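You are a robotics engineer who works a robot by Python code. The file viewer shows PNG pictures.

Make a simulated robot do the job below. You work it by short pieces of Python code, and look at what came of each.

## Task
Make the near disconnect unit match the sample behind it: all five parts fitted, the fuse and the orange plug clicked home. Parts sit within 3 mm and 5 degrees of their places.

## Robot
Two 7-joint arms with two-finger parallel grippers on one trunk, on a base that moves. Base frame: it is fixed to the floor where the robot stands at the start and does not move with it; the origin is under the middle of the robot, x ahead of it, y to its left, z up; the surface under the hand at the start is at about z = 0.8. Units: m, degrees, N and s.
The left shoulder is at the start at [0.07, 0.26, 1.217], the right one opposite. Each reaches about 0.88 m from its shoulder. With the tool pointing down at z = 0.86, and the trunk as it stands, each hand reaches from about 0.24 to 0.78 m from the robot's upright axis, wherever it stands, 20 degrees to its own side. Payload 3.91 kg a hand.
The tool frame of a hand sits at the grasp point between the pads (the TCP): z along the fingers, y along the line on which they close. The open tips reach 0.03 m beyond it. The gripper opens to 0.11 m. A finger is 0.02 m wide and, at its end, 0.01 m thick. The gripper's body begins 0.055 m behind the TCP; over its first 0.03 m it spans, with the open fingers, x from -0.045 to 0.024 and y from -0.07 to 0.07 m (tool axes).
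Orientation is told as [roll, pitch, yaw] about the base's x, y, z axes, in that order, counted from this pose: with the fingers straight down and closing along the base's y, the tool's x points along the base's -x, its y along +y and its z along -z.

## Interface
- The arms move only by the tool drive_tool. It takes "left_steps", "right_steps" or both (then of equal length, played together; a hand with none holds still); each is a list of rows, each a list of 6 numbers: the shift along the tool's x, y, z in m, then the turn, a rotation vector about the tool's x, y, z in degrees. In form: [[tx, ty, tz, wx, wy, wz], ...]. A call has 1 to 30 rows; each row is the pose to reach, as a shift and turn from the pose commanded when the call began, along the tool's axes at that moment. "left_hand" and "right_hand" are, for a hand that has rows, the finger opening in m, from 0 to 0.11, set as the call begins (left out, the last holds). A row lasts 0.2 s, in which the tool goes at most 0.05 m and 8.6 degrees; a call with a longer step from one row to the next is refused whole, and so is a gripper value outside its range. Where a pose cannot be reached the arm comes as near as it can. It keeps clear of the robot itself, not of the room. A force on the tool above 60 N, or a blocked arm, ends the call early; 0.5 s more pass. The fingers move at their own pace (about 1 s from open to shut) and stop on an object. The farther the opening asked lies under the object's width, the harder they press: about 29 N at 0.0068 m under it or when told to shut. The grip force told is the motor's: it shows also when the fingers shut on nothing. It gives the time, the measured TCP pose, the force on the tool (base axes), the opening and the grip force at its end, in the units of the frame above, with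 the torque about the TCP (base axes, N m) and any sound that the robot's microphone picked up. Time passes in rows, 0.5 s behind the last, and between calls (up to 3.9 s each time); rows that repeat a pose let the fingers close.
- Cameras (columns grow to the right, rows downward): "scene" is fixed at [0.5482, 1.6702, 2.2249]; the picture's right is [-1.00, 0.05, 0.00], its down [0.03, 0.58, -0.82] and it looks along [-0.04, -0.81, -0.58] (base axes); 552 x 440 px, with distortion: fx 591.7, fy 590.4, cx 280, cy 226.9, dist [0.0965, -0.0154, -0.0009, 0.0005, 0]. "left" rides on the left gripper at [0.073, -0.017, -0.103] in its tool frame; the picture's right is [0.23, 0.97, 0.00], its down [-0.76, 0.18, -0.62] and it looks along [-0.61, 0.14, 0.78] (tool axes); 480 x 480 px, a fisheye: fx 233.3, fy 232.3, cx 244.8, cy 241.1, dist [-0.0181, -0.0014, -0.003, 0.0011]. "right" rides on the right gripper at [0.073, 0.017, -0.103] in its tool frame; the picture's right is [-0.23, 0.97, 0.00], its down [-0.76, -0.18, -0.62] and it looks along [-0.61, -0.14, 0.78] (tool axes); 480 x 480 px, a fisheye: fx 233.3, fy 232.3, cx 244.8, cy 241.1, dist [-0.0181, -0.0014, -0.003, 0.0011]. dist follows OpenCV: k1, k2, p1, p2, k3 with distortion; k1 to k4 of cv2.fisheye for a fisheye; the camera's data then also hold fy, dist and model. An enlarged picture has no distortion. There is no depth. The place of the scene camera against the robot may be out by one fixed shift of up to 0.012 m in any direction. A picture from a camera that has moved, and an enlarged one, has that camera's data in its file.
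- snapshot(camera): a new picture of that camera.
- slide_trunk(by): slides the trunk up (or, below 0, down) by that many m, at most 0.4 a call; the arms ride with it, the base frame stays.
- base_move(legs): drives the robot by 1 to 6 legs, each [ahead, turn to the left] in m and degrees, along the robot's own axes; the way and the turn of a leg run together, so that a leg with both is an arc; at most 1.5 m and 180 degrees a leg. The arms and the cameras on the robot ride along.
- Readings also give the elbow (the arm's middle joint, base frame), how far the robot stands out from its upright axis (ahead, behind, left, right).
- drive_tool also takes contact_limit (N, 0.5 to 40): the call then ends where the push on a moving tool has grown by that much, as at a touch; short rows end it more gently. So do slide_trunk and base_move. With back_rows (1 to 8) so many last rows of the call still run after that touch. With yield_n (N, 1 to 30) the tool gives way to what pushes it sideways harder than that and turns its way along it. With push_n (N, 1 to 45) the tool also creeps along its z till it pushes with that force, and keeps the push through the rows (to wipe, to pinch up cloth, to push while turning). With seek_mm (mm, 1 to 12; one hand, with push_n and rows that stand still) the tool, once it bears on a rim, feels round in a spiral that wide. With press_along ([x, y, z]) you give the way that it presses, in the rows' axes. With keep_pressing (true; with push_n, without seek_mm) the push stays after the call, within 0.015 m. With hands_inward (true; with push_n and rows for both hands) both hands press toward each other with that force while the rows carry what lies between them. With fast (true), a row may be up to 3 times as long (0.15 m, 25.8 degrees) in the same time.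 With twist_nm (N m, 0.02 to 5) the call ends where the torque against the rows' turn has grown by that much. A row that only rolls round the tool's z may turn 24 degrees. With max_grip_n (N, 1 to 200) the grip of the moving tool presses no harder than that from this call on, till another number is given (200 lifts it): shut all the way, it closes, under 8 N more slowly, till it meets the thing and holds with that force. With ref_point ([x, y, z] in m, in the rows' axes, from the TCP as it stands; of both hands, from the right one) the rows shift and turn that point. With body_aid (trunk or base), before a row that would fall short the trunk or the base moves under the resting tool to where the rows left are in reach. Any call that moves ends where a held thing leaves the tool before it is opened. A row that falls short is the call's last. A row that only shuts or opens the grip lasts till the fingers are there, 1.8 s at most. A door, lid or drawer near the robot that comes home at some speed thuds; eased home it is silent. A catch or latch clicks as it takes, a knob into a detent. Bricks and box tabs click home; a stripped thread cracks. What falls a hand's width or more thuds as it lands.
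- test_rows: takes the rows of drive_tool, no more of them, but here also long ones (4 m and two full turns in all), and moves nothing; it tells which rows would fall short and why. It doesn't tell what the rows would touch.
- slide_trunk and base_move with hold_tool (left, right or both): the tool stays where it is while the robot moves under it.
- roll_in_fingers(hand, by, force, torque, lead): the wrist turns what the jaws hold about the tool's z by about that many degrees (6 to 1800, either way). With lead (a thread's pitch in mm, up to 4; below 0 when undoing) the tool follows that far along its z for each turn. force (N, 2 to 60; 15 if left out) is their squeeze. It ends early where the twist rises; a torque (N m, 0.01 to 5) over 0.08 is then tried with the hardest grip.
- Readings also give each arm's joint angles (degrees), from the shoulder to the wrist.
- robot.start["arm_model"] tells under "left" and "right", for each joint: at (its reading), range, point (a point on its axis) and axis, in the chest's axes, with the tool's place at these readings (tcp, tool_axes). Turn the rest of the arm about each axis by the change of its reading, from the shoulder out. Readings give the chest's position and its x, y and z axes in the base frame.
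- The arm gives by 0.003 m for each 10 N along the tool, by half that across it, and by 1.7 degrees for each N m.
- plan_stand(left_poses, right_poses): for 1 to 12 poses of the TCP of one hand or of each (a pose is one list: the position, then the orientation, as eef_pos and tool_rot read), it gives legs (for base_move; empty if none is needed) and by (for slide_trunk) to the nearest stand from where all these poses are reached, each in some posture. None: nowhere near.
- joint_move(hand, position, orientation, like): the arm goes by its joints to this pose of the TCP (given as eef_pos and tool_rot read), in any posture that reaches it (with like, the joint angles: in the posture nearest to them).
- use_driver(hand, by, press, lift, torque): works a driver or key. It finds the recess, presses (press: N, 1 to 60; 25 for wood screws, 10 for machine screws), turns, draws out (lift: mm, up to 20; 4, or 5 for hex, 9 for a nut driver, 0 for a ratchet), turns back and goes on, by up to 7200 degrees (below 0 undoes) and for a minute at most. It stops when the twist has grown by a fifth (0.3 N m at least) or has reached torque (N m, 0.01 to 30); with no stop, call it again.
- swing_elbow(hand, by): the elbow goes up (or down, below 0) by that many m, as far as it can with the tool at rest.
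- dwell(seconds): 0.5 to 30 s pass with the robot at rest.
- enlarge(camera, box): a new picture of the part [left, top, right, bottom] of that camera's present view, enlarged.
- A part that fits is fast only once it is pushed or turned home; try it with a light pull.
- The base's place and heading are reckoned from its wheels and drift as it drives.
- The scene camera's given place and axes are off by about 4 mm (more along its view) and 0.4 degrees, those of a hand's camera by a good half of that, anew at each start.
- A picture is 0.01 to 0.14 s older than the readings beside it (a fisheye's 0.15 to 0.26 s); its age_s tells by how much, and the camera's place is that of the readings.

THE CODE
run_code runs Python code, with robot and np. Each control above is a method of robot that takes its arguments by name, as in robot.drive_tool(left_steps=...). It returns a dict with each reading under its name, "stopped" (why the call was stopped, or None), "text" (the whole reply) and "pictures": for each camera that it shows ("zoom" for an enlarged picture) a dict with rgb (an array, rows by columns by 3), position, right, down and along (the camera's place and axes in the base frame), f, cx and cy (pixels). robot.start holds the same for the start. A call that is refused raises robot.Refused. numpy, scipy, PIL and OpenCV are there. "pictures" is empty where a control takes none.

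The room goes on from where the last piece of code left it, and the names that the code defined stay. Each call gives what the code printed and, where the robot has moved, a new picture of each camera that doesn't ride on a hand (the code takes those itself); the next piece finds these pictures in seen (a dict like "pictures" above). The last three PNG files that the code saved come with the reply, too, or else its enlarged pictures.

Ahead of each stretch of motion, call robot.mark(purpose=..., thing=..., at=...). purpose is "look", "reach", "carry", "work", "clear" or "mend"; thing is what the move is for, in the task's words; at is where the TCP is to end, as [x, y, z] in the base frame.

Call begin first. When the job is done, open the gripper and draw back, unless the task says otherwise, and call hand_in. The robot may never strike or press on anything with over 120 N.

Request:
begin()

```text
The code runs in /workdir/runs/start0.
time: 0.0
left_eef_pos: [0.4567, -0.0077, 1.0538]
left_tool_rot: [0.0, 0.0, 0.0]
left_ft_force: [-0.3, 1.4, 0.2]
left_wrist_torque: [-0.02, 0.0, -0.01]
left_grip_width: 0.1102
left_grasp_force: 0.0
left_joint angles: [123.0, -3.0, -115.3, 101.9, -56.8, 27.0, -164.6]
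left_elbow: [0.3956, 0.2122, 1.4149]
right_eef_pos: [0.4195, -0.4006, 1.1347]
right_tool_rot: [-0.1, 0.0, 0.0]
right_ft_force: [-0.7, 0.0, -0.3]
right_wrist_torque: [0.02, 0.01, 0.01]
right_grip_width: 0.11
right_grasp_force: 0.1
right_joint angles: [-21.1, 139.3, 20.9, 121.3, -56.1, 32.8, 150.2]
right_elbow: [0.2046, -0.4975, 1.4796]
trunk travel left (down, up): [-0.727, 0.213]
robot x, y, heading: [-0.0015, -0.0001, -0.1]
stands out: [0.506, 0.284, 0.323, 0.581]
chest position: [-0.0002, -0.0002, 1.2179]
chest axes: [[1.0, 0.0, -0.0002], [0.0, 1.0, 0.0002], [0.0002, -0.0002, 1.0]]
at 0 s; pictures: scene
```

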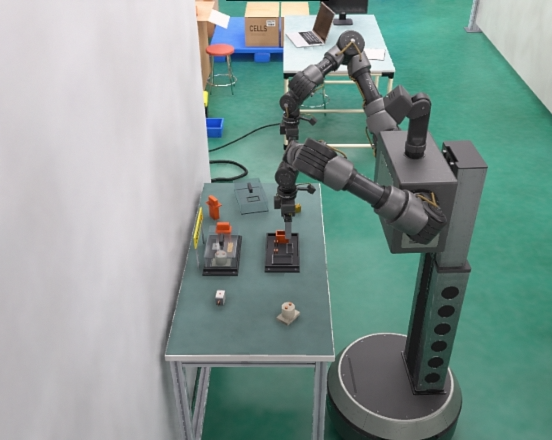

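```python
from PIL import Image
import cv2
def save(p,name,scale=1):
    im=Image.fromarray(np.asarray(p['rgb']).astype(np.uint8))
    if scale!=1: im=im.resize((int(im.width*scale),int(im.height*scale)),Image.LANCZOS)
    im.save(name)
print(robot.start.keys())
z=robot.enlarge(camera='scene',box=[180,170,340,330])
print(z['text']); print({k:v for k,v in z['pictures']['zoom'].items() if k!='rgb'}, z['pictures']['zoom']['rgb'].shape)
save(z['pictures']['zoom'],'z0.png')
l=robot.snapshot(camera='left'); r=robot.snapshot(camera='right')
print({k:v for k,v in l['pictures']['left'].items() if k!='rgb'})
save(l['pictures']['left'],'l0.png',2); save(r['pictures']['right'],'r0.png',2)
print(robot.start['arm_model'])
```

```text
dict_keys(['stopped', 'text', 'time', 'left_eef_pos', 'left_tool_rot', 'left_ft_force', 'left_wrist_torque', 'left_grip_width', 'left_grasp_force', 'left_joint angles', 'left_elbow', 'right_eef_pos', 'right_tool_rot', 'right_ft_force', 'right_wrist_torque', 'right_grip_width', 'right_grasp_force', 'right_joint angles', 'right_elbow', 'trunk travel left (down, up)', 'robot x, y, heading', 'stands out', 'chest position', 'chest axes', 'pictures', 'arm_model'])
2.77 times; it has an f, cx and cy of its own
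{'position': array([0.5482, 1.6702, 2.2249]), 'right': array([-0.9988,  0.0498,  0.    ]), 'down': array([ 0.0288,  0.5773, -0.816 ]), 'along': array([-0.0406, -0.815 , -0.578 ]), 'f': 1637.5, 'cx': 331.0, 'cy': 157.6, 'age_s': 0.043} (443, 552, 3)
{'position': array([ 0.384 , -0.0246,  1.1561]), 'right': array([-2.267e-01,  9.740e-01,  5.000e-04]), 'down': array([0.7623, 0.1772, 0.6226]), 'along': array([ 0.6062,  0.1416, -0.7826]), 'f': 233.3, 'cx': 244.8, 'cy': 241.1, 'fy': 232.3, 'dist': array([-0.0181, -0.0014, -0.003 ,  0.0011]), 'model': 'fisheye', 'age_s': 0.215}
{'left': {'at': [123.03, -2.96, -115.3, 101.94, -56.83, 26.96, -164.56], 'range': [[-66.0, 170.0], [-23.0, 147.0], [-147.0, 147.0], [2.0, 144.0], [-84.0, 84.0], [-115.0, 115.0], [-172.0, 172.0]], 'point': [[0.0698, 0.188, 0.0], [0.0698, 0.2604, 0.0], [0.1648, 0.2545, 0.0618], [0.3926, 0.2129, 0.1942], [0.4231, 0.003, 0.095], [0.457, -0.0063, 0.0259], [0.457, -0.0063, -0.0291]], 'axis': [[0.0, -1.0, 0.0002], [-0.5452, 0.0002, 0.8383], [-0.8372, 0.0515, -0.5445], [0.5114, 0.4267, -0.7459], [-0.8592, 0.2372, -0.4534], [0.266, 0.964, 0.0002], [0.0, -0.0002, 1.0]], 'slides': [False, False, False, False, False, False, False], 'tcp': [0.457, -0.0063, -0.1641], 'tool_axes': [[-1.0, -0.0002, 0.0], [-0.0002, 1.0, 0.0002], [0.0, 0.0002, -1.0]]}, 'right': {'at': [-21.06, 139.25, 20.86, 121.31, -56.08, 32.83, 150.22], 'range': [[-66.0, 170.0], [-23.0, 147.0], [-147.0, 147.0], [2.0, 144.0], [-84.0, 84.0], [-115.0, 115.0], [-172.0, 172.0]], 'point': [[0.0698, -0.1876, 0.0001], [0.0698, -0.2599, 0.0001], [0.1007, -0.334, 0.0804], [0.2024, -0.4985, 0.264], [0.3817, -0.3793, 0.172], [0.4182, -0.4002, 0.1069], [0.4182, -0.4002, 0.0519]], 'axis': [[0.0, -1.0, 0.0002], [-0.9333, 0.0001, 0.3592], [0.2721, -0.6526, 0.7071], [-0.1133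, 0.708, 0.697], [0.7291, -0.4174, 0.5425], [0.497, 0.8678, -0.0002], [0.0001, -0.0003, -1.0]], 'slides': [False, False, False, False, False, False, False], 'tcp': [0.4182, -0.4002, -0.0831], 'tool_axes': [[-1.0, 0.0004, -0.0001], [0.0004, 1.0, -0.0003], [0.0001, -0.0003, -1.0]]}}
at 0 s; pictures: z0.png, l0.png, r0.png
```

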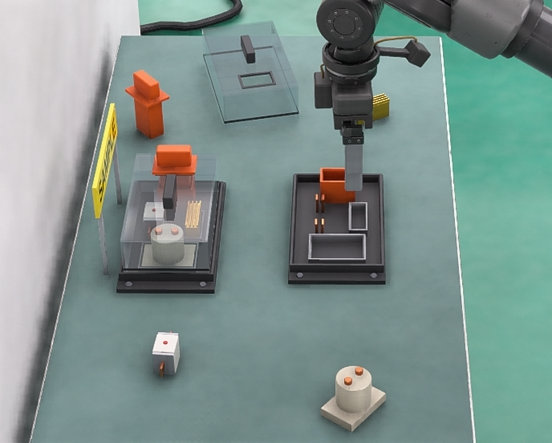

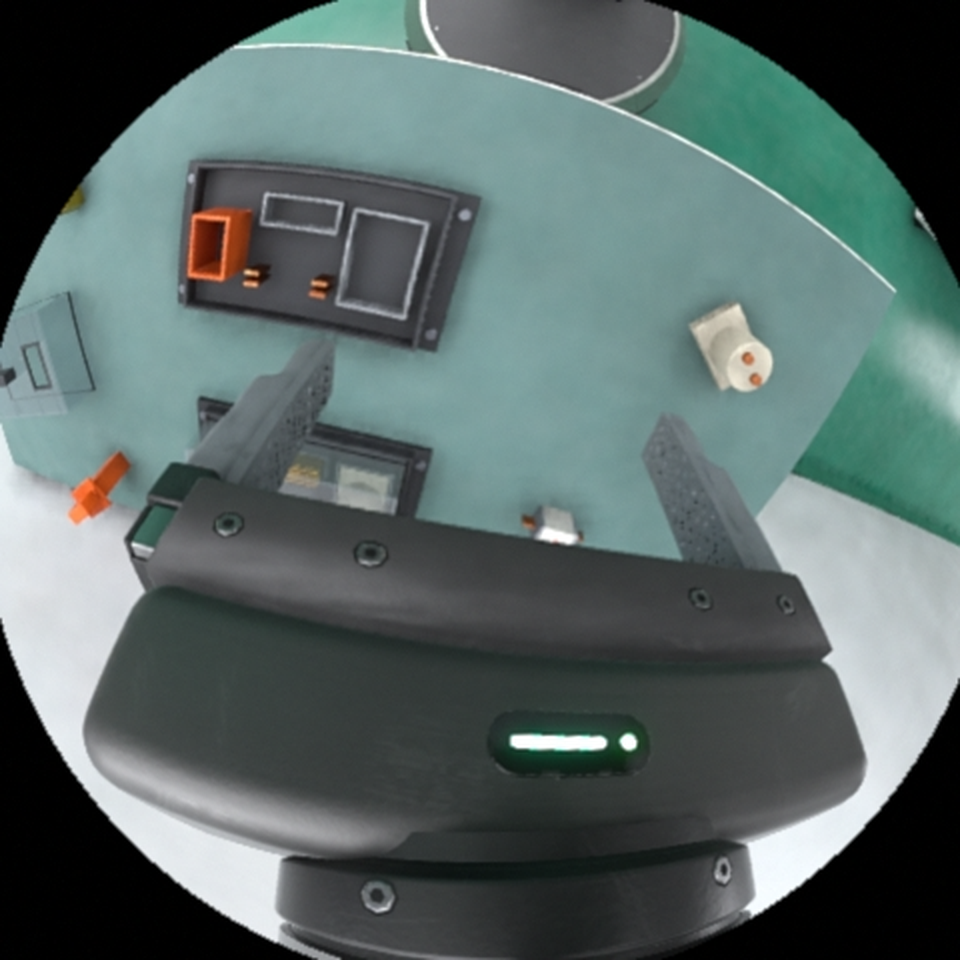

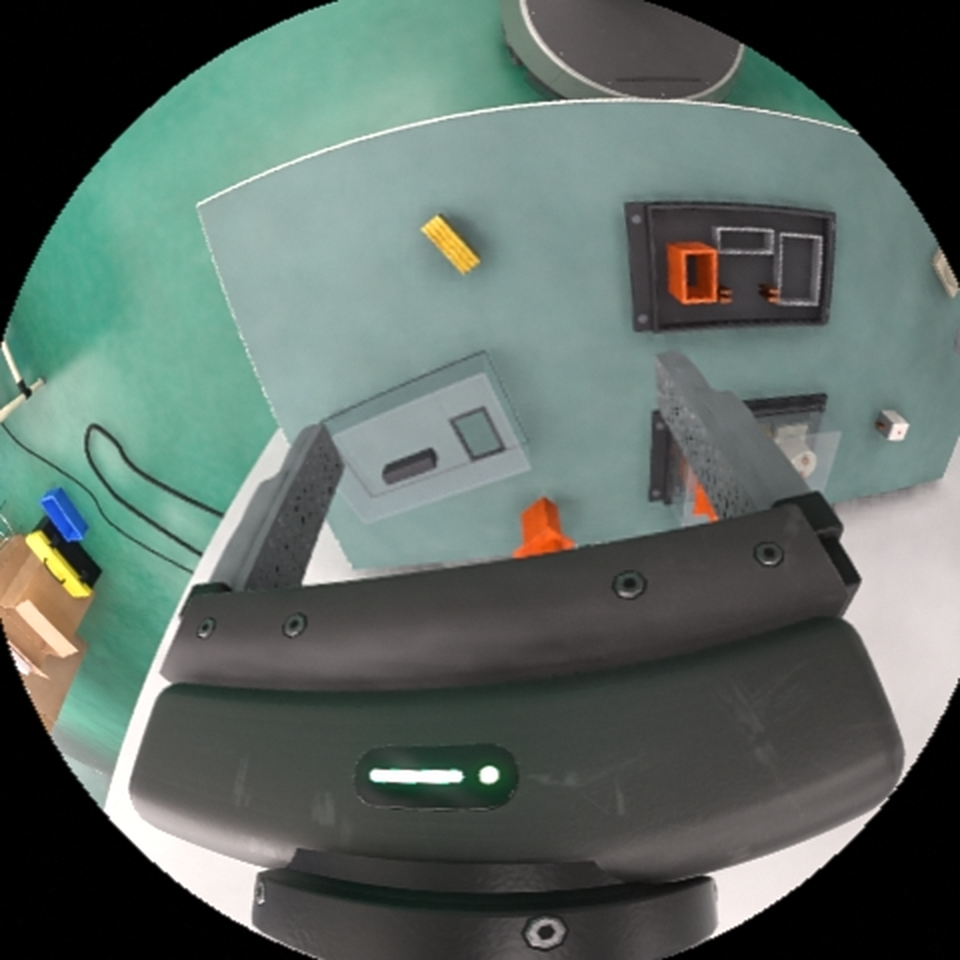

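```python
P={}
def enl(cam,box,name,scale=2):
    z=robot.enlarge(camera=cam,box=box); p=z['pictures']['zoom']; P[name]=p
    save(p,name+'.png',scale); print(name,z['text'],p['rgb'].shape,{k:v for k,v in p.items() if k in('f','cx','cy')})
    return p
P['l0']=l['pictures']['left'];P['r0']=r['pictures']['right']
enl('scene',[192,214,256,282],'s_sample')
enl('scene',[250,218,314,280],'s_near')
enl('scene',[195,170,275,230],'s_cover')
```

```text
s_sample 6.50 times; it has an f, cx and cy of its own (443, 552, 3) {'f': 3848.9, 'cx': 639.6, 'cy': 83.8}
s_near 7.13 times; it has an f, cx and cy of its own (443, 552, 3) {'f': 4221.2, 'cx': 261.7, 'cy': 63.6}
s_cover 6.91 times; it has an f, cx and cy of its own (443, 552, 3) {'f': 4090.3, 'cx': 586.6, 'cy': 407.6}
at 0 s; pictures: s_sample.png, s_near.png, s_cover.png
```

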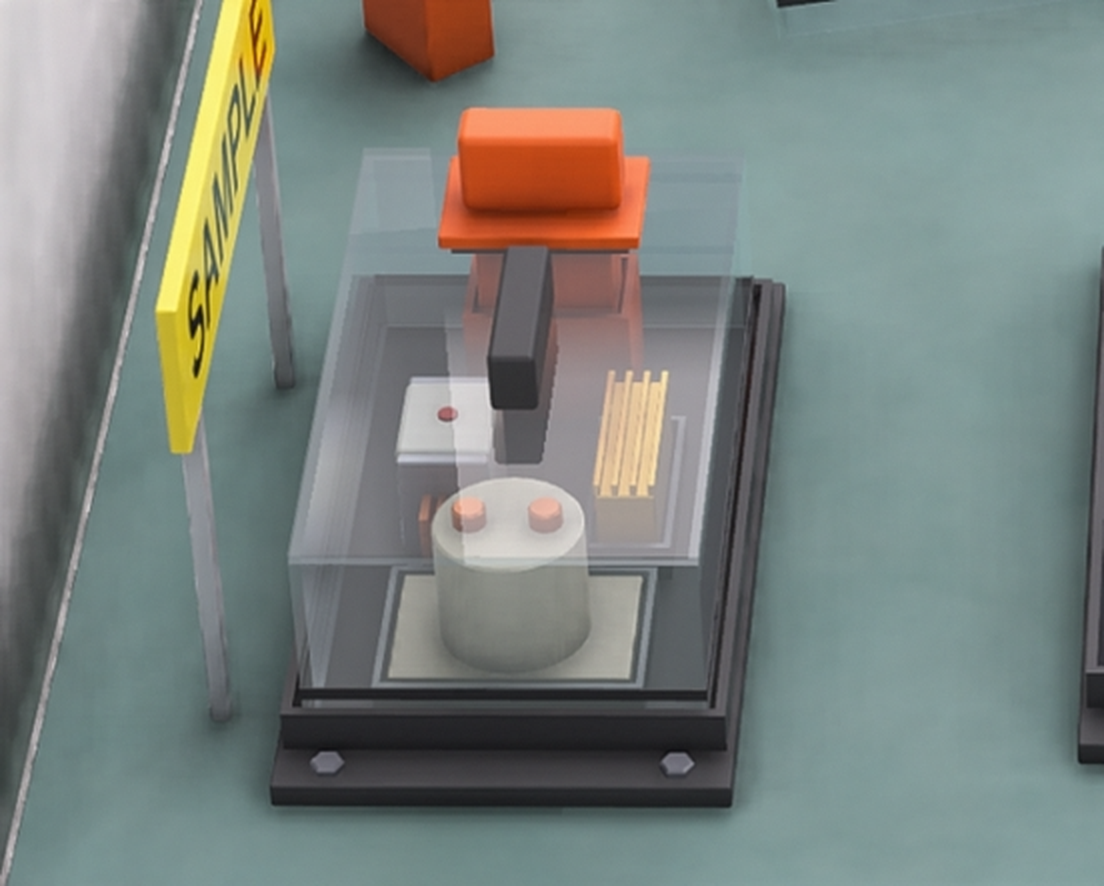

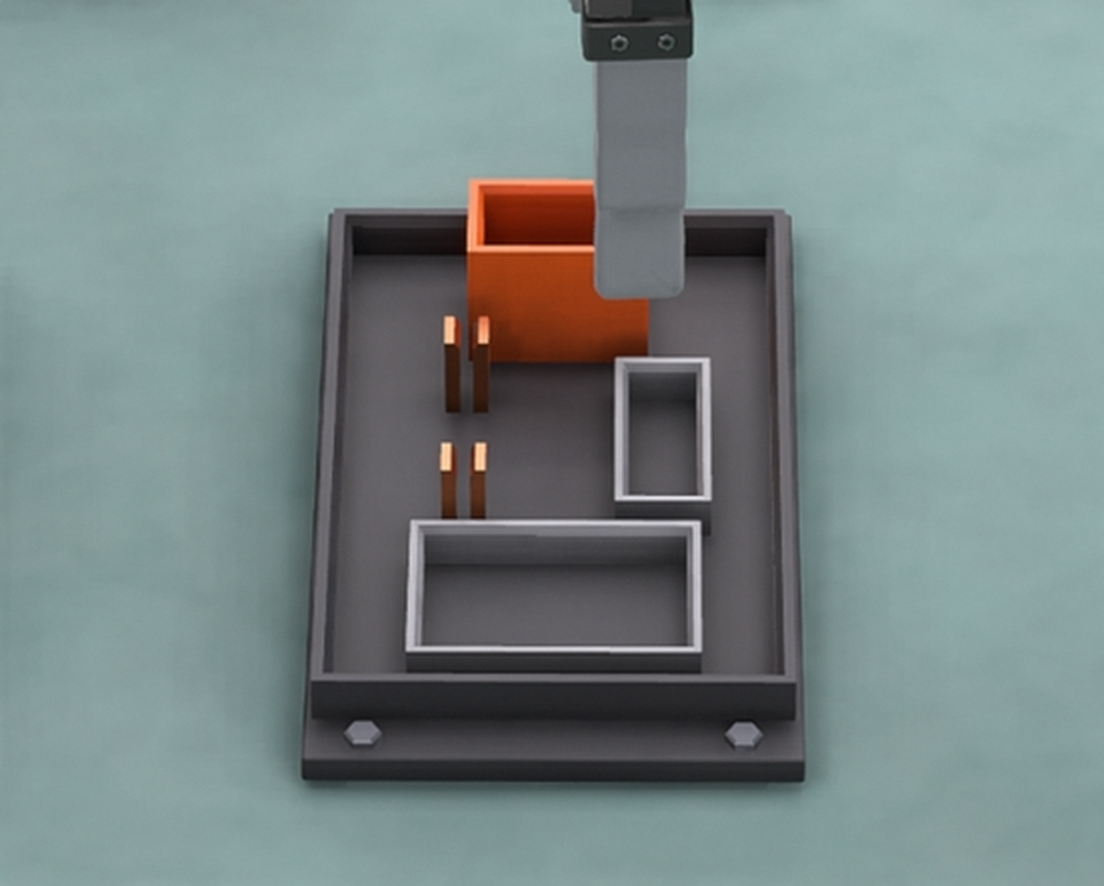

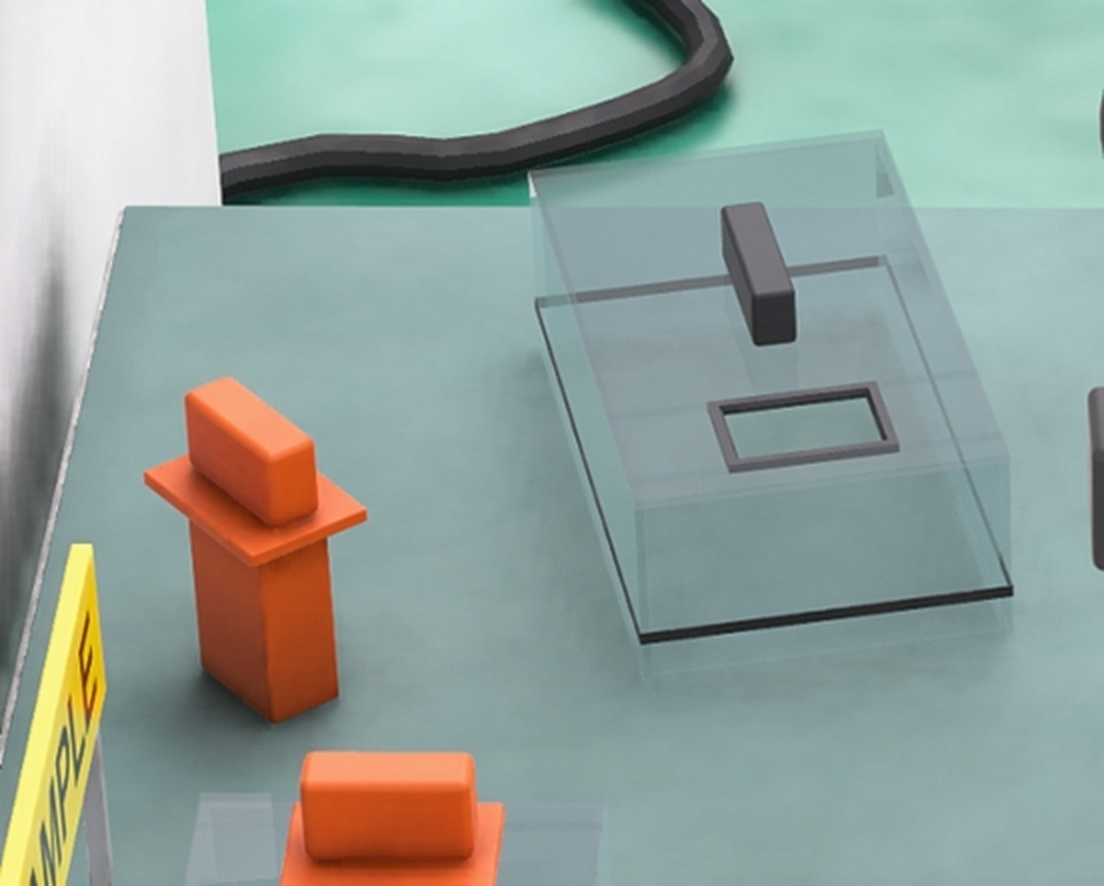

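```python
enl('scene',[196,277,246,317],'s_fuse')
enl('scene',[263,292,313,332],'s_cont')
enl('scene',[272,188,322,228],'s_res')
```

```text
s_fuse 11.06 times; it has an f, cx and cy of its own (443, 552, 3) {'f': 6544.5, 'cx': 927.1, 'cy': -553.7}
s_cont 11.06 times; it has an f, cx and cy of its own (443, 552, 3) {'f': 6544.5, 'cx': 187.5, 'cy': -720.2}
s_res 11.04 times; it has an f, cx and cy of its own (443, 552, 3) {'f': 6533.8, 'cx': 88.6, 'cy': 430.1}
at 0 s; pictures: s_fuse.png, s_cont.png, s_res.png
```

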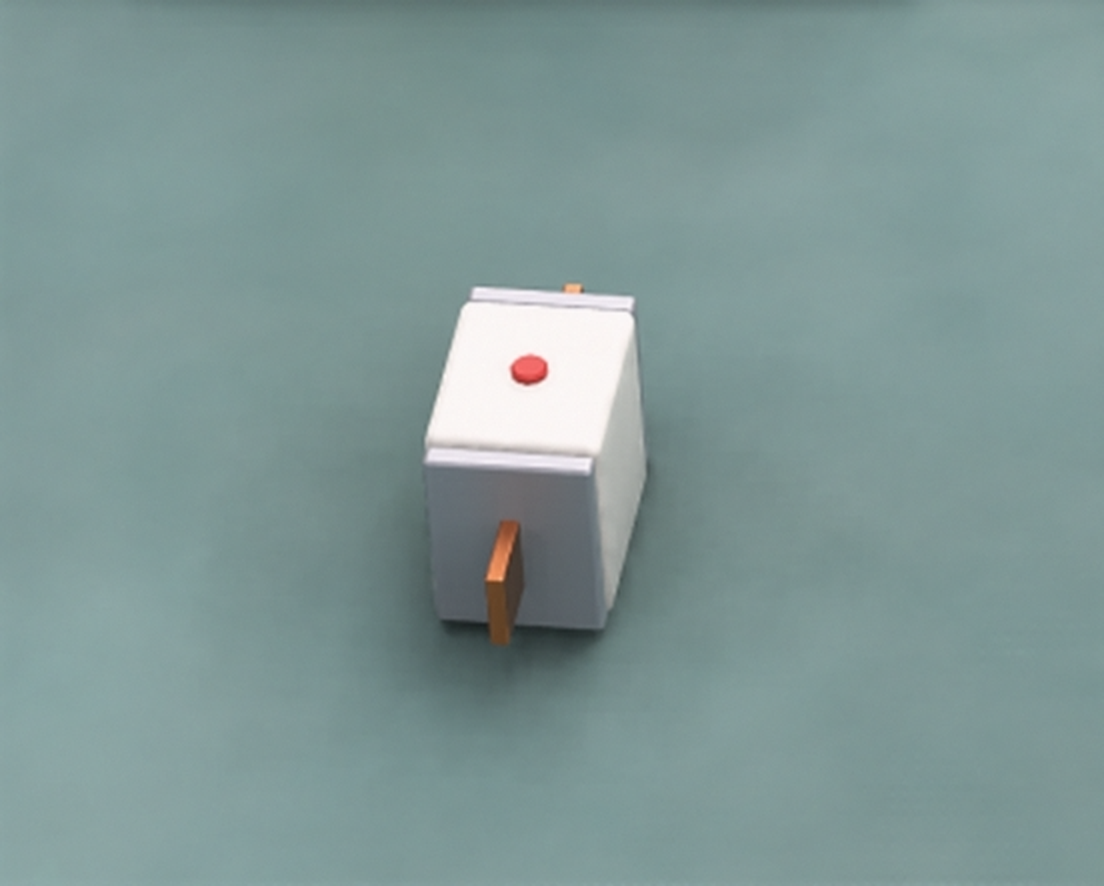

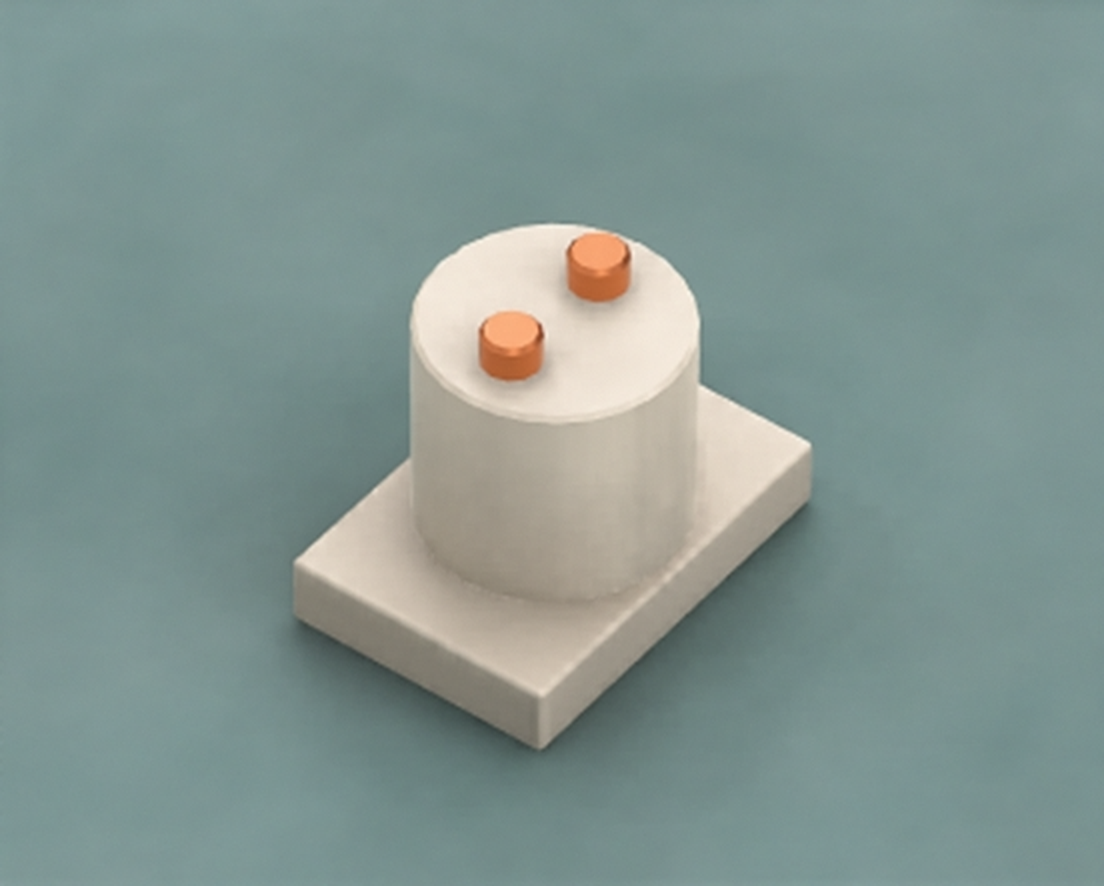

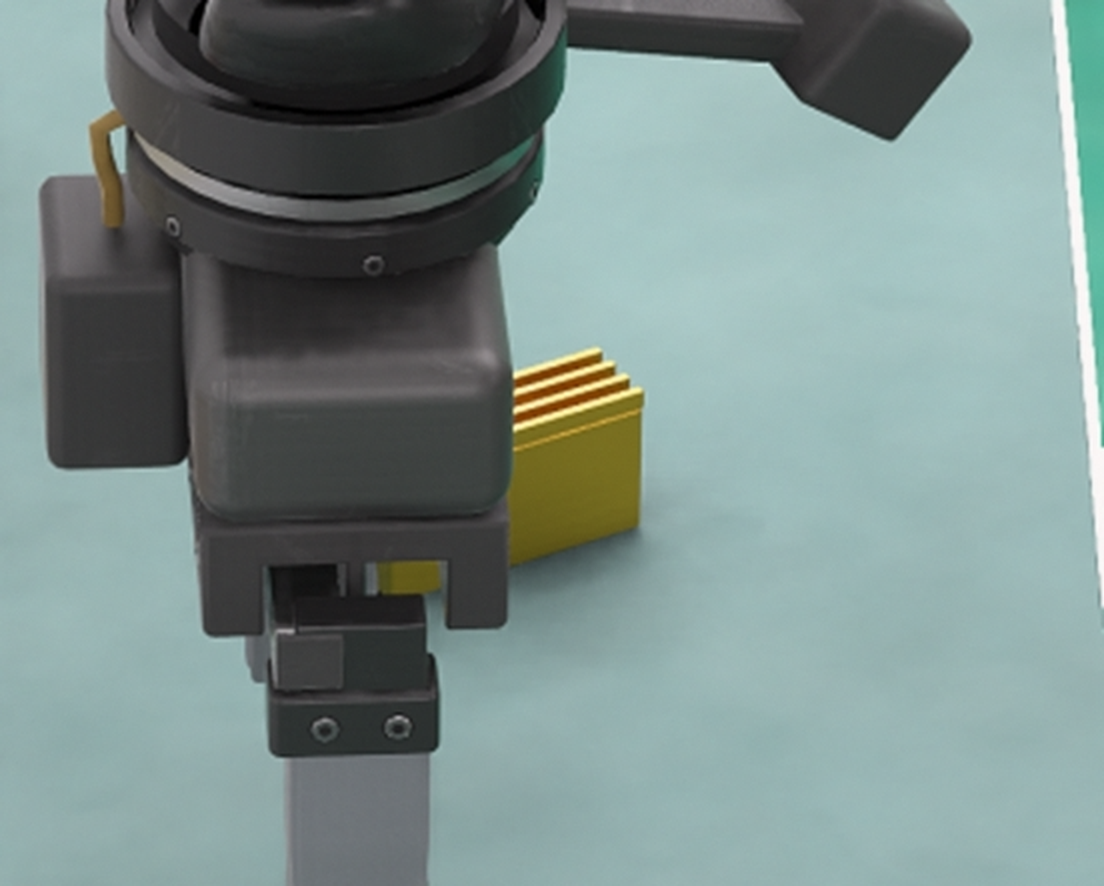

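```python
enl('left',[80,60,250,200],'l_near')
enl('left',[325,135,405,215],'l_cont')
enl('left',[240,225,310,295],'l_fuse')
```

```text
l_near 1.60 times; it has an f, cx and cy of its own (480, 480, 3) {'f': 373.5, 'cx': 469.0, 'cy': 532.1}
l_cont 3.66 times; it has an f, cx and cy of its own (480, 480, 3) {'f': 854.4, 'cx': -308.2, 'cy': 552.5}
l_fuse 6.53 times; it has an f, cx and cy of its own (480, 480, 3) {'f': 1524.6, 'cx': 32.4, 'cy': 108.5}
at 0 s; pictures: l_near.png, l_cont.png, l_fuse.png
```

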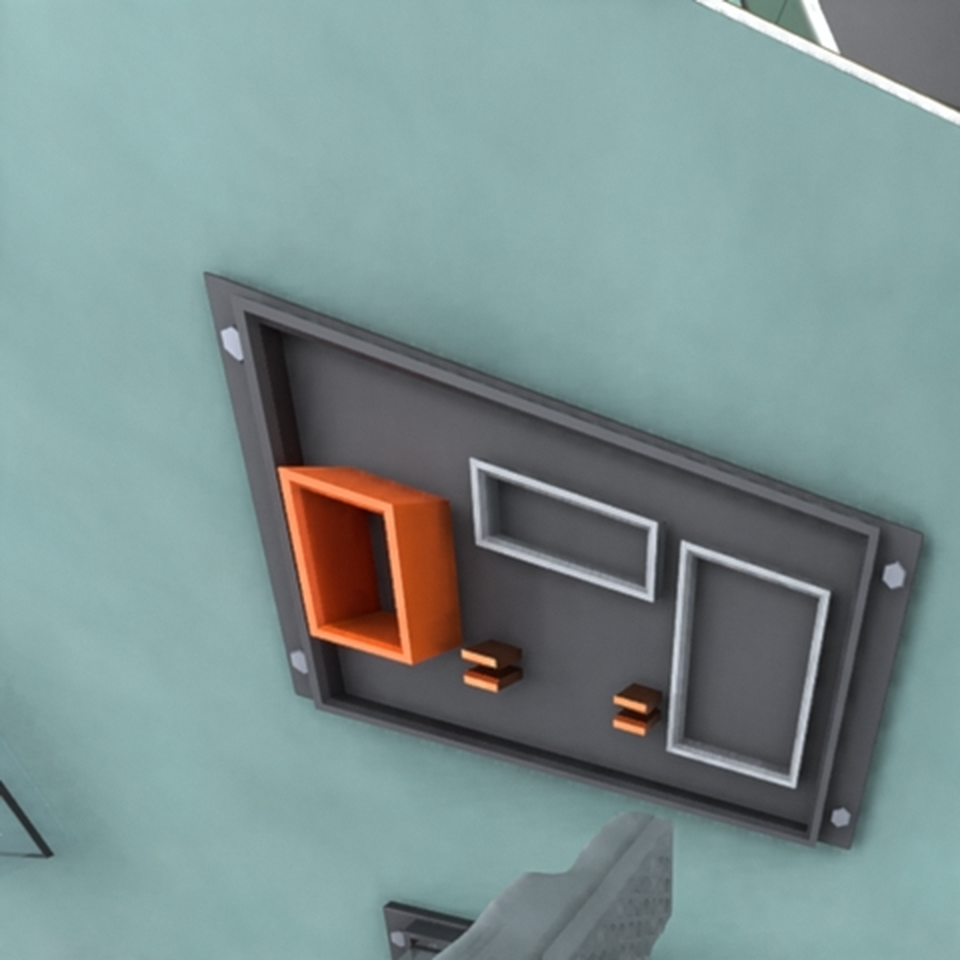

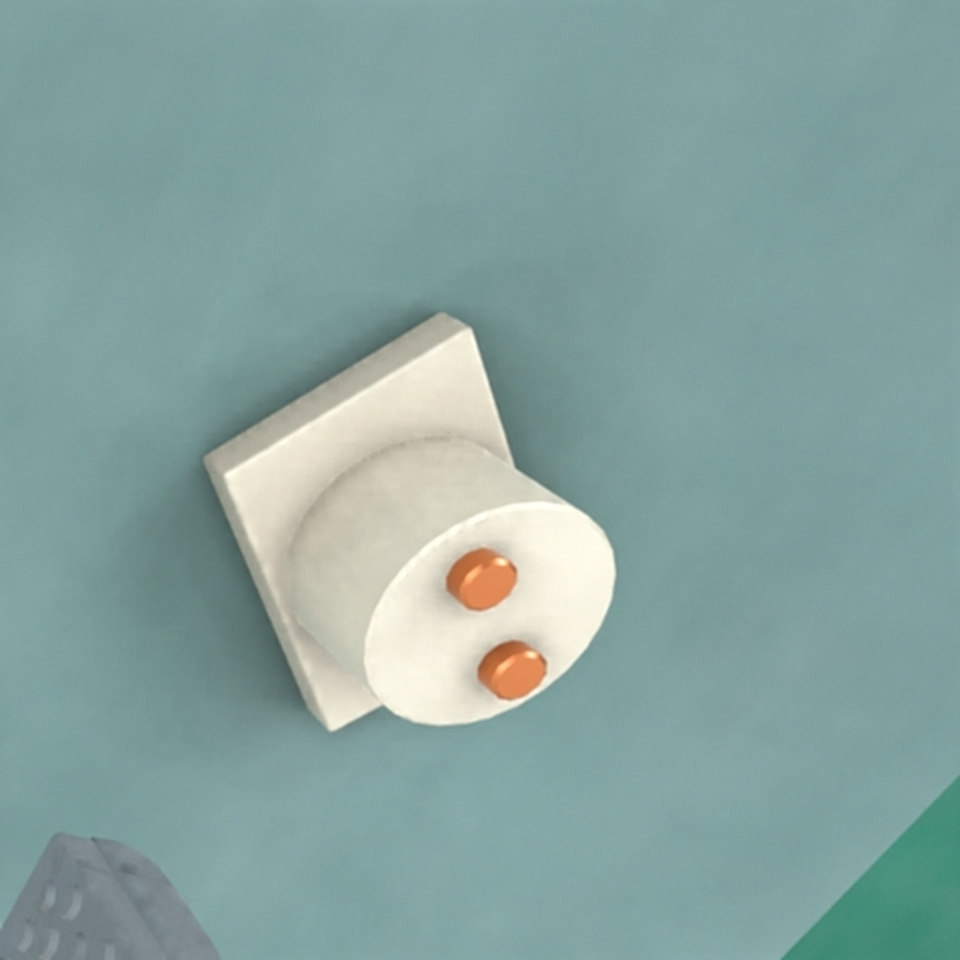

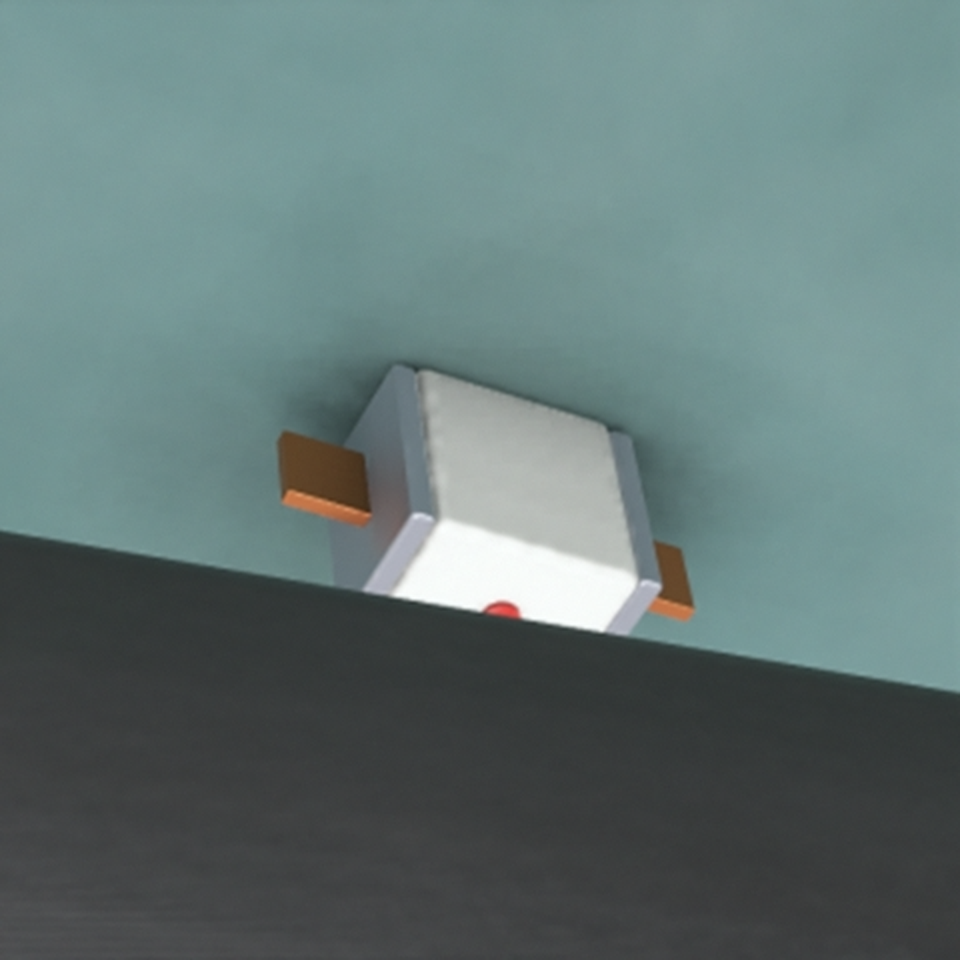

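```python
enl('right',[300,80,430,190],'r_near')
enl('right',[190,90,260,160],'r_res')
enl('right',[150,160,300,290],'r_cover')
```

```text
r_near 1.76 times; it has an f, cx and cy of its own (480, 480, 3) {'f': 410.1, 'cx': -101.0, 'cy': 540.3}
r_res 4.86 times; it has an f, cx and cy of its own (480, 480, 3) {'f': 1132.7, 'cx': 357.7, 'cy': 893.9}
r_cover 2.91 times; it has an f, cx and cy of its own (480, 480, 3) {'f': 679.8, 'cx': 308.1, 'cy': 294.9}
at 0 s; pictures: r_near.png, r_res.png, r_cover.png
```

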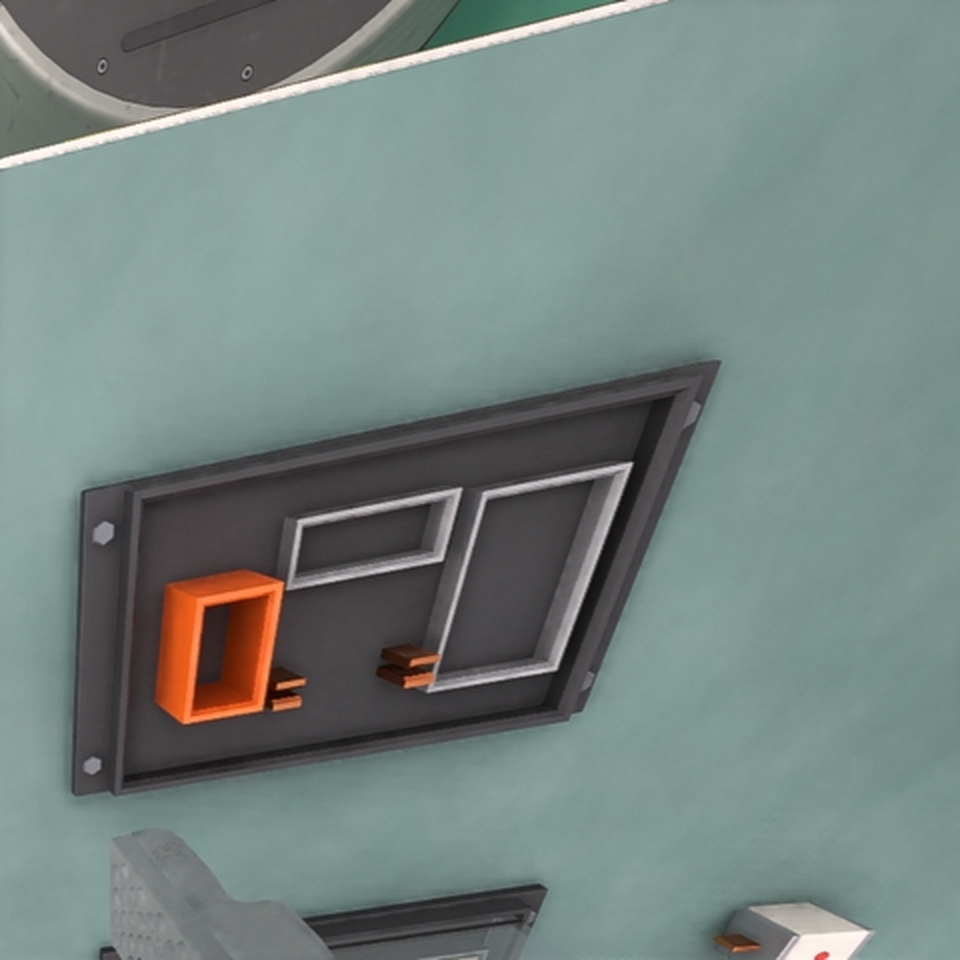

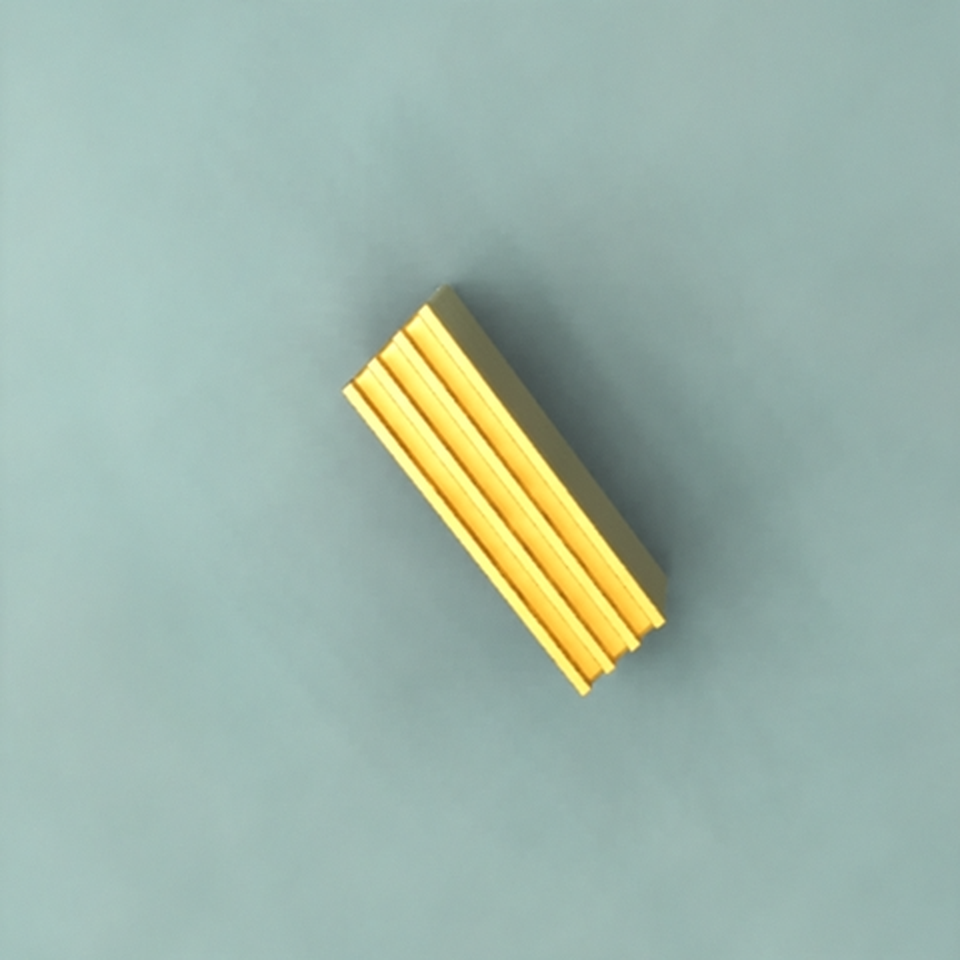

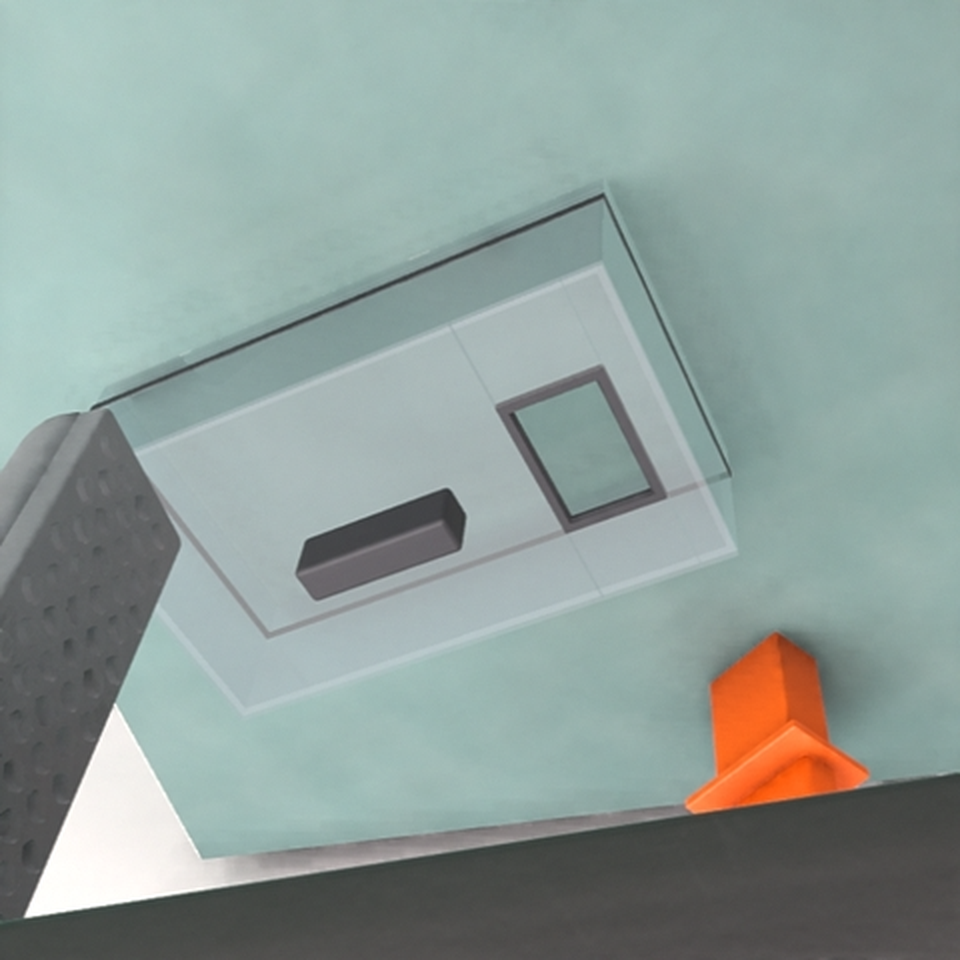

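```python
from scipy.spatial.transform import Rotation as Rot
from scipy.optimize import least_squares
np.set_printoptions(precision=4,suppress=True,linewidth=160)
def camR(p):
    M=np.array([p['right'],p['down'],p['along']]).T
    u,s,vt=np.linalg.svd(M); return u@vt
def ray(name,uv,s=2):
    p=P[name]; u=(uv[0]+0.5)/s-0.5; v=(uv[1]+0.5)/s-0.5
    d=camR(p)@np.array([(u-p['cx'])/p['f'],(v-p['cy'])/p['f'],1]); return np.array(p['position']),d/np.linalg.norm(d)
def onz(name,uv,z,s=2):
    o,d=ray(name,uv,s); return o+d*(z-o[2])/d[2]
def tri(obs,s=2):
    A=np.zeros((3,3));b=np.zeros(3);rs=[]
    for n,uv in obs.items():
        o,d=ray(n,uv,s); M=np.eye(3)-np.outer(d,d); A+=M;b+=M@o; rs.append((o,M))
    x=np.linalg.solve(A,b); return x,np.array([np.linalg.norm(M@(x-o)) for o,M in rs])*1000
def proj(name,X,s=2):
    p=P[name]; c=(np.atleast_2d(X)-p['position'])@camR(p)
    uv=np.c_[c[:,0]/c[:,2]*p['f']+p['cx'],c[:,1]/c[:,2]*p['f']+p['cy']]
    return (uv+0.5)*s-0.5
obs={
'cont_nx_ny':{'s_near':(700,521),'l_near':(682,541),'r_near':(480,492)},
'cont_nx_py':{'s_near':(702,652),'l_near':(830,592),'r_near':(633,462)},
'cont_px_py':{'s_near':(406,651),'l_near':(795,787),'r_near':(558,670)},
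'cont_px_ny':{'s_near':(411,520),'l_near':(667,750),'r_near':(427,692)},
'res_nx_ny':{'s_near':(710,358),'l_near':(471,458),'r_near':(296,519)},
'res_nx_py':{'s_near':(711,501),'l_near':(658,522),'r_near':(462,488)},
'res_px_py':{'s_near':(615,501),'l_near':(654,601),'r_near':(443,561)},
'res_px_ny':{'s_near':(615,358),'l_near':(475,545),'r_near':(287,589)},
'sock_px_ny':{'s_near':(470,180),'l_near':(311,636),'r_near':(184,723)},
'sock_px_py':{'s_near':(468,251),'l_near':(411,663),'r_near':(265,711)},
'sock_nx_ny':{'l_near':(279,467),'r_near':(196,596)},
'sock_nx_py':{'l_near':(393,504),'r_near':(284,581)},
'bolt_nx_py':{'s_near':(744,733),'l_near':(895,575)},
'bolt_px_py':{'s_near':(363,732),'l_near':(841,818)},
'bolt_nx_ny':{'l_near':(231,343),'r_near':(103,532)},
'bolt_px_ny':{'l_near':(298,661),'r_near':(92,766)},
'rim_nx_ny':{'s_near':(781,209),'l_near':(232,295),'r_near':(133,491)},
'rim_nx_py':{'s_near':(796,681),'l_near':(879,529),'r_near':(704,374)},
'rim_px_py':{'s_near':(311,680),'l_near':(817,846),'r_near':(568,720)},
'rim_px_ny':{'s_near':(335,209),'l_near':(316,708),'r_near':(113,795)},
'plate_nx_py':{'s_near':(804,761),'l_near':(923,534),'r_near':(720,361)},
'plate_px_py':{'s_near':(303,759),'l_near':(850,849),'r_near':(583,711)},
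'c_stud1':{'s_cont':(599,252),'l_cont':(488,582)},
'c_stud2':{'s_cont':(511,331),'l_cont':(518,673)},
'c_corner_a':{'s_cont':(811,446),'l_cont':(226,477)},
'c_corner_b':{'s_cont':(295,564),'l_cont':(331,731)},
'f_top':{'s_fuse':(633,298),'l_fuse':(415,514)},
'f_top2':{'s_fuse':(592,468),'l_fuse':(661,585)},
'f_dot':{'s_fuse':(529,367),'l_fuse':(502,612),'r_near':(823,956)},
'cov_win1':{'s_cover':(877,382),'r_cover':(497,406)},
'cov_win2':{'s_cover':(899,447),'r_cover':(604,366)},
'cov_win3':{'s_cover':(729,469),'r_cover':(666,497)},
'cov_win4':{'s_cover':(708,402),'r_cover':(567,532)},
'cov_g1':{'s_cover':(1013,591),'r_cover':(605,195)},
'cov_g2':{'s_cover':(640,639),'r_cover':(731,474)},
'cov_g3':{'s_cover':(537,302),'r_cover':(268,636)},
'plug_fl':{'s_cover':(367,511),'r_cover':(794,725)},
'plug_fl2':{'s_cover':(253,558),'r_cover':(870,775)},
'plug_b':{'s_cover':(339,697),'r_cover':(778,632)},
}
for k,o in obs.items(): print(k,*tri(o))
```

```text
cont_nx_ny [ 0.4217 -0.1146  0.8261] [9.9464 4.9753 7.7746]
cont_nx_py [ 0.4249 -0.0589  0.827 ] [9.822  4.2249 7.5319]
cont_px_py [ 0.5011 -0.0638  0.8278] [8.1834 3.4623 7.5425]
cont_px_ny [ 0.4978 -0.1189  0.8276] [8.3907 4.3827 7.5678]
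res_nx_ny [ 0.4142 -0.1864  0.826 ] [10.1428  5.4571  7.6721]
res_nx_py [ 0.4182 -0.1227  0.8266] [9.9126 4.6067 7.9268]
res_px_py [ 0.4436 -0.1241  0.827 ] [9.4379 4.4988 7.9006]
res_px_ny [ 0.4398 -0.1875  0.8272] [9.4666 4.9466 7.2307]
sock_px_ny [ 0.4772 -0.2371  0.8533] [9.1263 5.6234 7.2593]
sock_px_py [ 0.479  -0.2032  0.8539] [8.8844 4.9327 7.932 ]
sock_nx_ny [ 0.4341 -0.2349  0.8435] [2.1343 2.1343]
sock_nx_py [ 0.4363 -0.2004  0.8441] [2.4487 2.4487]
bolt_nx_py [ 0.4117 -0.0324  0.8231] [5.8791 5.8791]
bolt_px_py [ 0.5088 -0.038   0.824 ] [4.1579 4.1579]
bolt_nx_ny [ 0.4074 -0.2628  0.8102] [2.3203 2.3203]
bolt_px_ny [ 0.5069 -0.269   0.8106] [2.7339 2.7339]
rim_nx_ny [ 0.3893 -0.2529  0.8268] [10.033   5.6764  7.2236]
rim_nx_py [ 0.4014 -0.0441  0.8279] [10.02    4.2676  7.2409]
rim_px_py [ 0.5257 -0.0518  0.8282] [7.5121 3.9967 7.7256]
rim_px_ny [ 0.5134 -0.2599  0.8283] [8.191  5.7311 7.1737]
plate_nx_py [ 0.4003 -0.0284  0.814 ] [10.0595  3.9635  7.4971]
plate_px_py [ 0.5288 -0.0364  0.8153] [7.8318 3.2674 7.4219]
c_stud1 [0.4465 0.1931 0.8613] [6.0645 6.0645]
c_stud2 [0.4606 0.2093 0.8609] [5.8733 5.8733]
c_corner_a [0.4317 0.172  0.8052] [26.6597 26.6597]
c_corner_b [0.4936 0.2126 0.8176] [5.8245 5.8245]
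f_top [0.6658 0.0936 0.842 ] [2.369 2.369]
f_top2 [0.6714 0.1328 0.8416] [2.6042 2.6042]
f_dot [0.6848 0.1095 0.8427] [5.271  1.7461 6.4105]
cov_win1 [ 0.5371 -0.4636  0.8819] [4.8337 4.8337]
cov_win2 [ 0.5317 -0.4297  0.8799] [5.3885 5.3885]
cov_win3 [ 0.5828 -0.4217  0.8788] [4.8326 4.8326]
cov_win4 [ 0.5882 -0.4553  0.8812] [3.9686 3.9686]
cov_g1 [ 0.4993 -0.4222  0.8311] [6.601 6.601]
cov_g2 [ 0.6115 -0.403   0.83  ] [4.7868 4.7868]
cov_g3 [ 0.6432 -0.5894  0.8354] [2.727 2.727]
plug_fl [ 0.6898 -0.3977  0.8819] [3.1723 3.1723]
plug_fl2 [ 0.7227 -0.3743  0.8813] [2.8389 2.8389]
plug_b [ 0.7028 -0.3991  0.814 ] [3.8129 3.8129]
at 0 s; pictures: none, as the robot has not moved
```

```python
enl('left',[160,98,224,164],'l0_pocket')
enl('left',[116,110,172,160],'l0_clips')
enl('left',[88,98,134,146],'l0_sock')
```

```text
l0_pocket 4.98 times; it has an f, cx and cy of its own (480, 480, 3) {'f': 1162.4, 'cx': 554.1, 'cy': 882.3}
l0_clips 5.41 times; it has an f, cx and cy of its own (480, 480, 3) {'f': 1261.8, 'cx': 907.3, 'cy': 942.5}
l0_sock 4.78 times; it has an f, cx and cy of its own (480, 480, 3) {'f': 1114.7, 'cx': 1097.8, 'cy': 1009.4}
at 0 s; pictures: l0_pocket.png, l0_clips.png, l0_sock.png
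```

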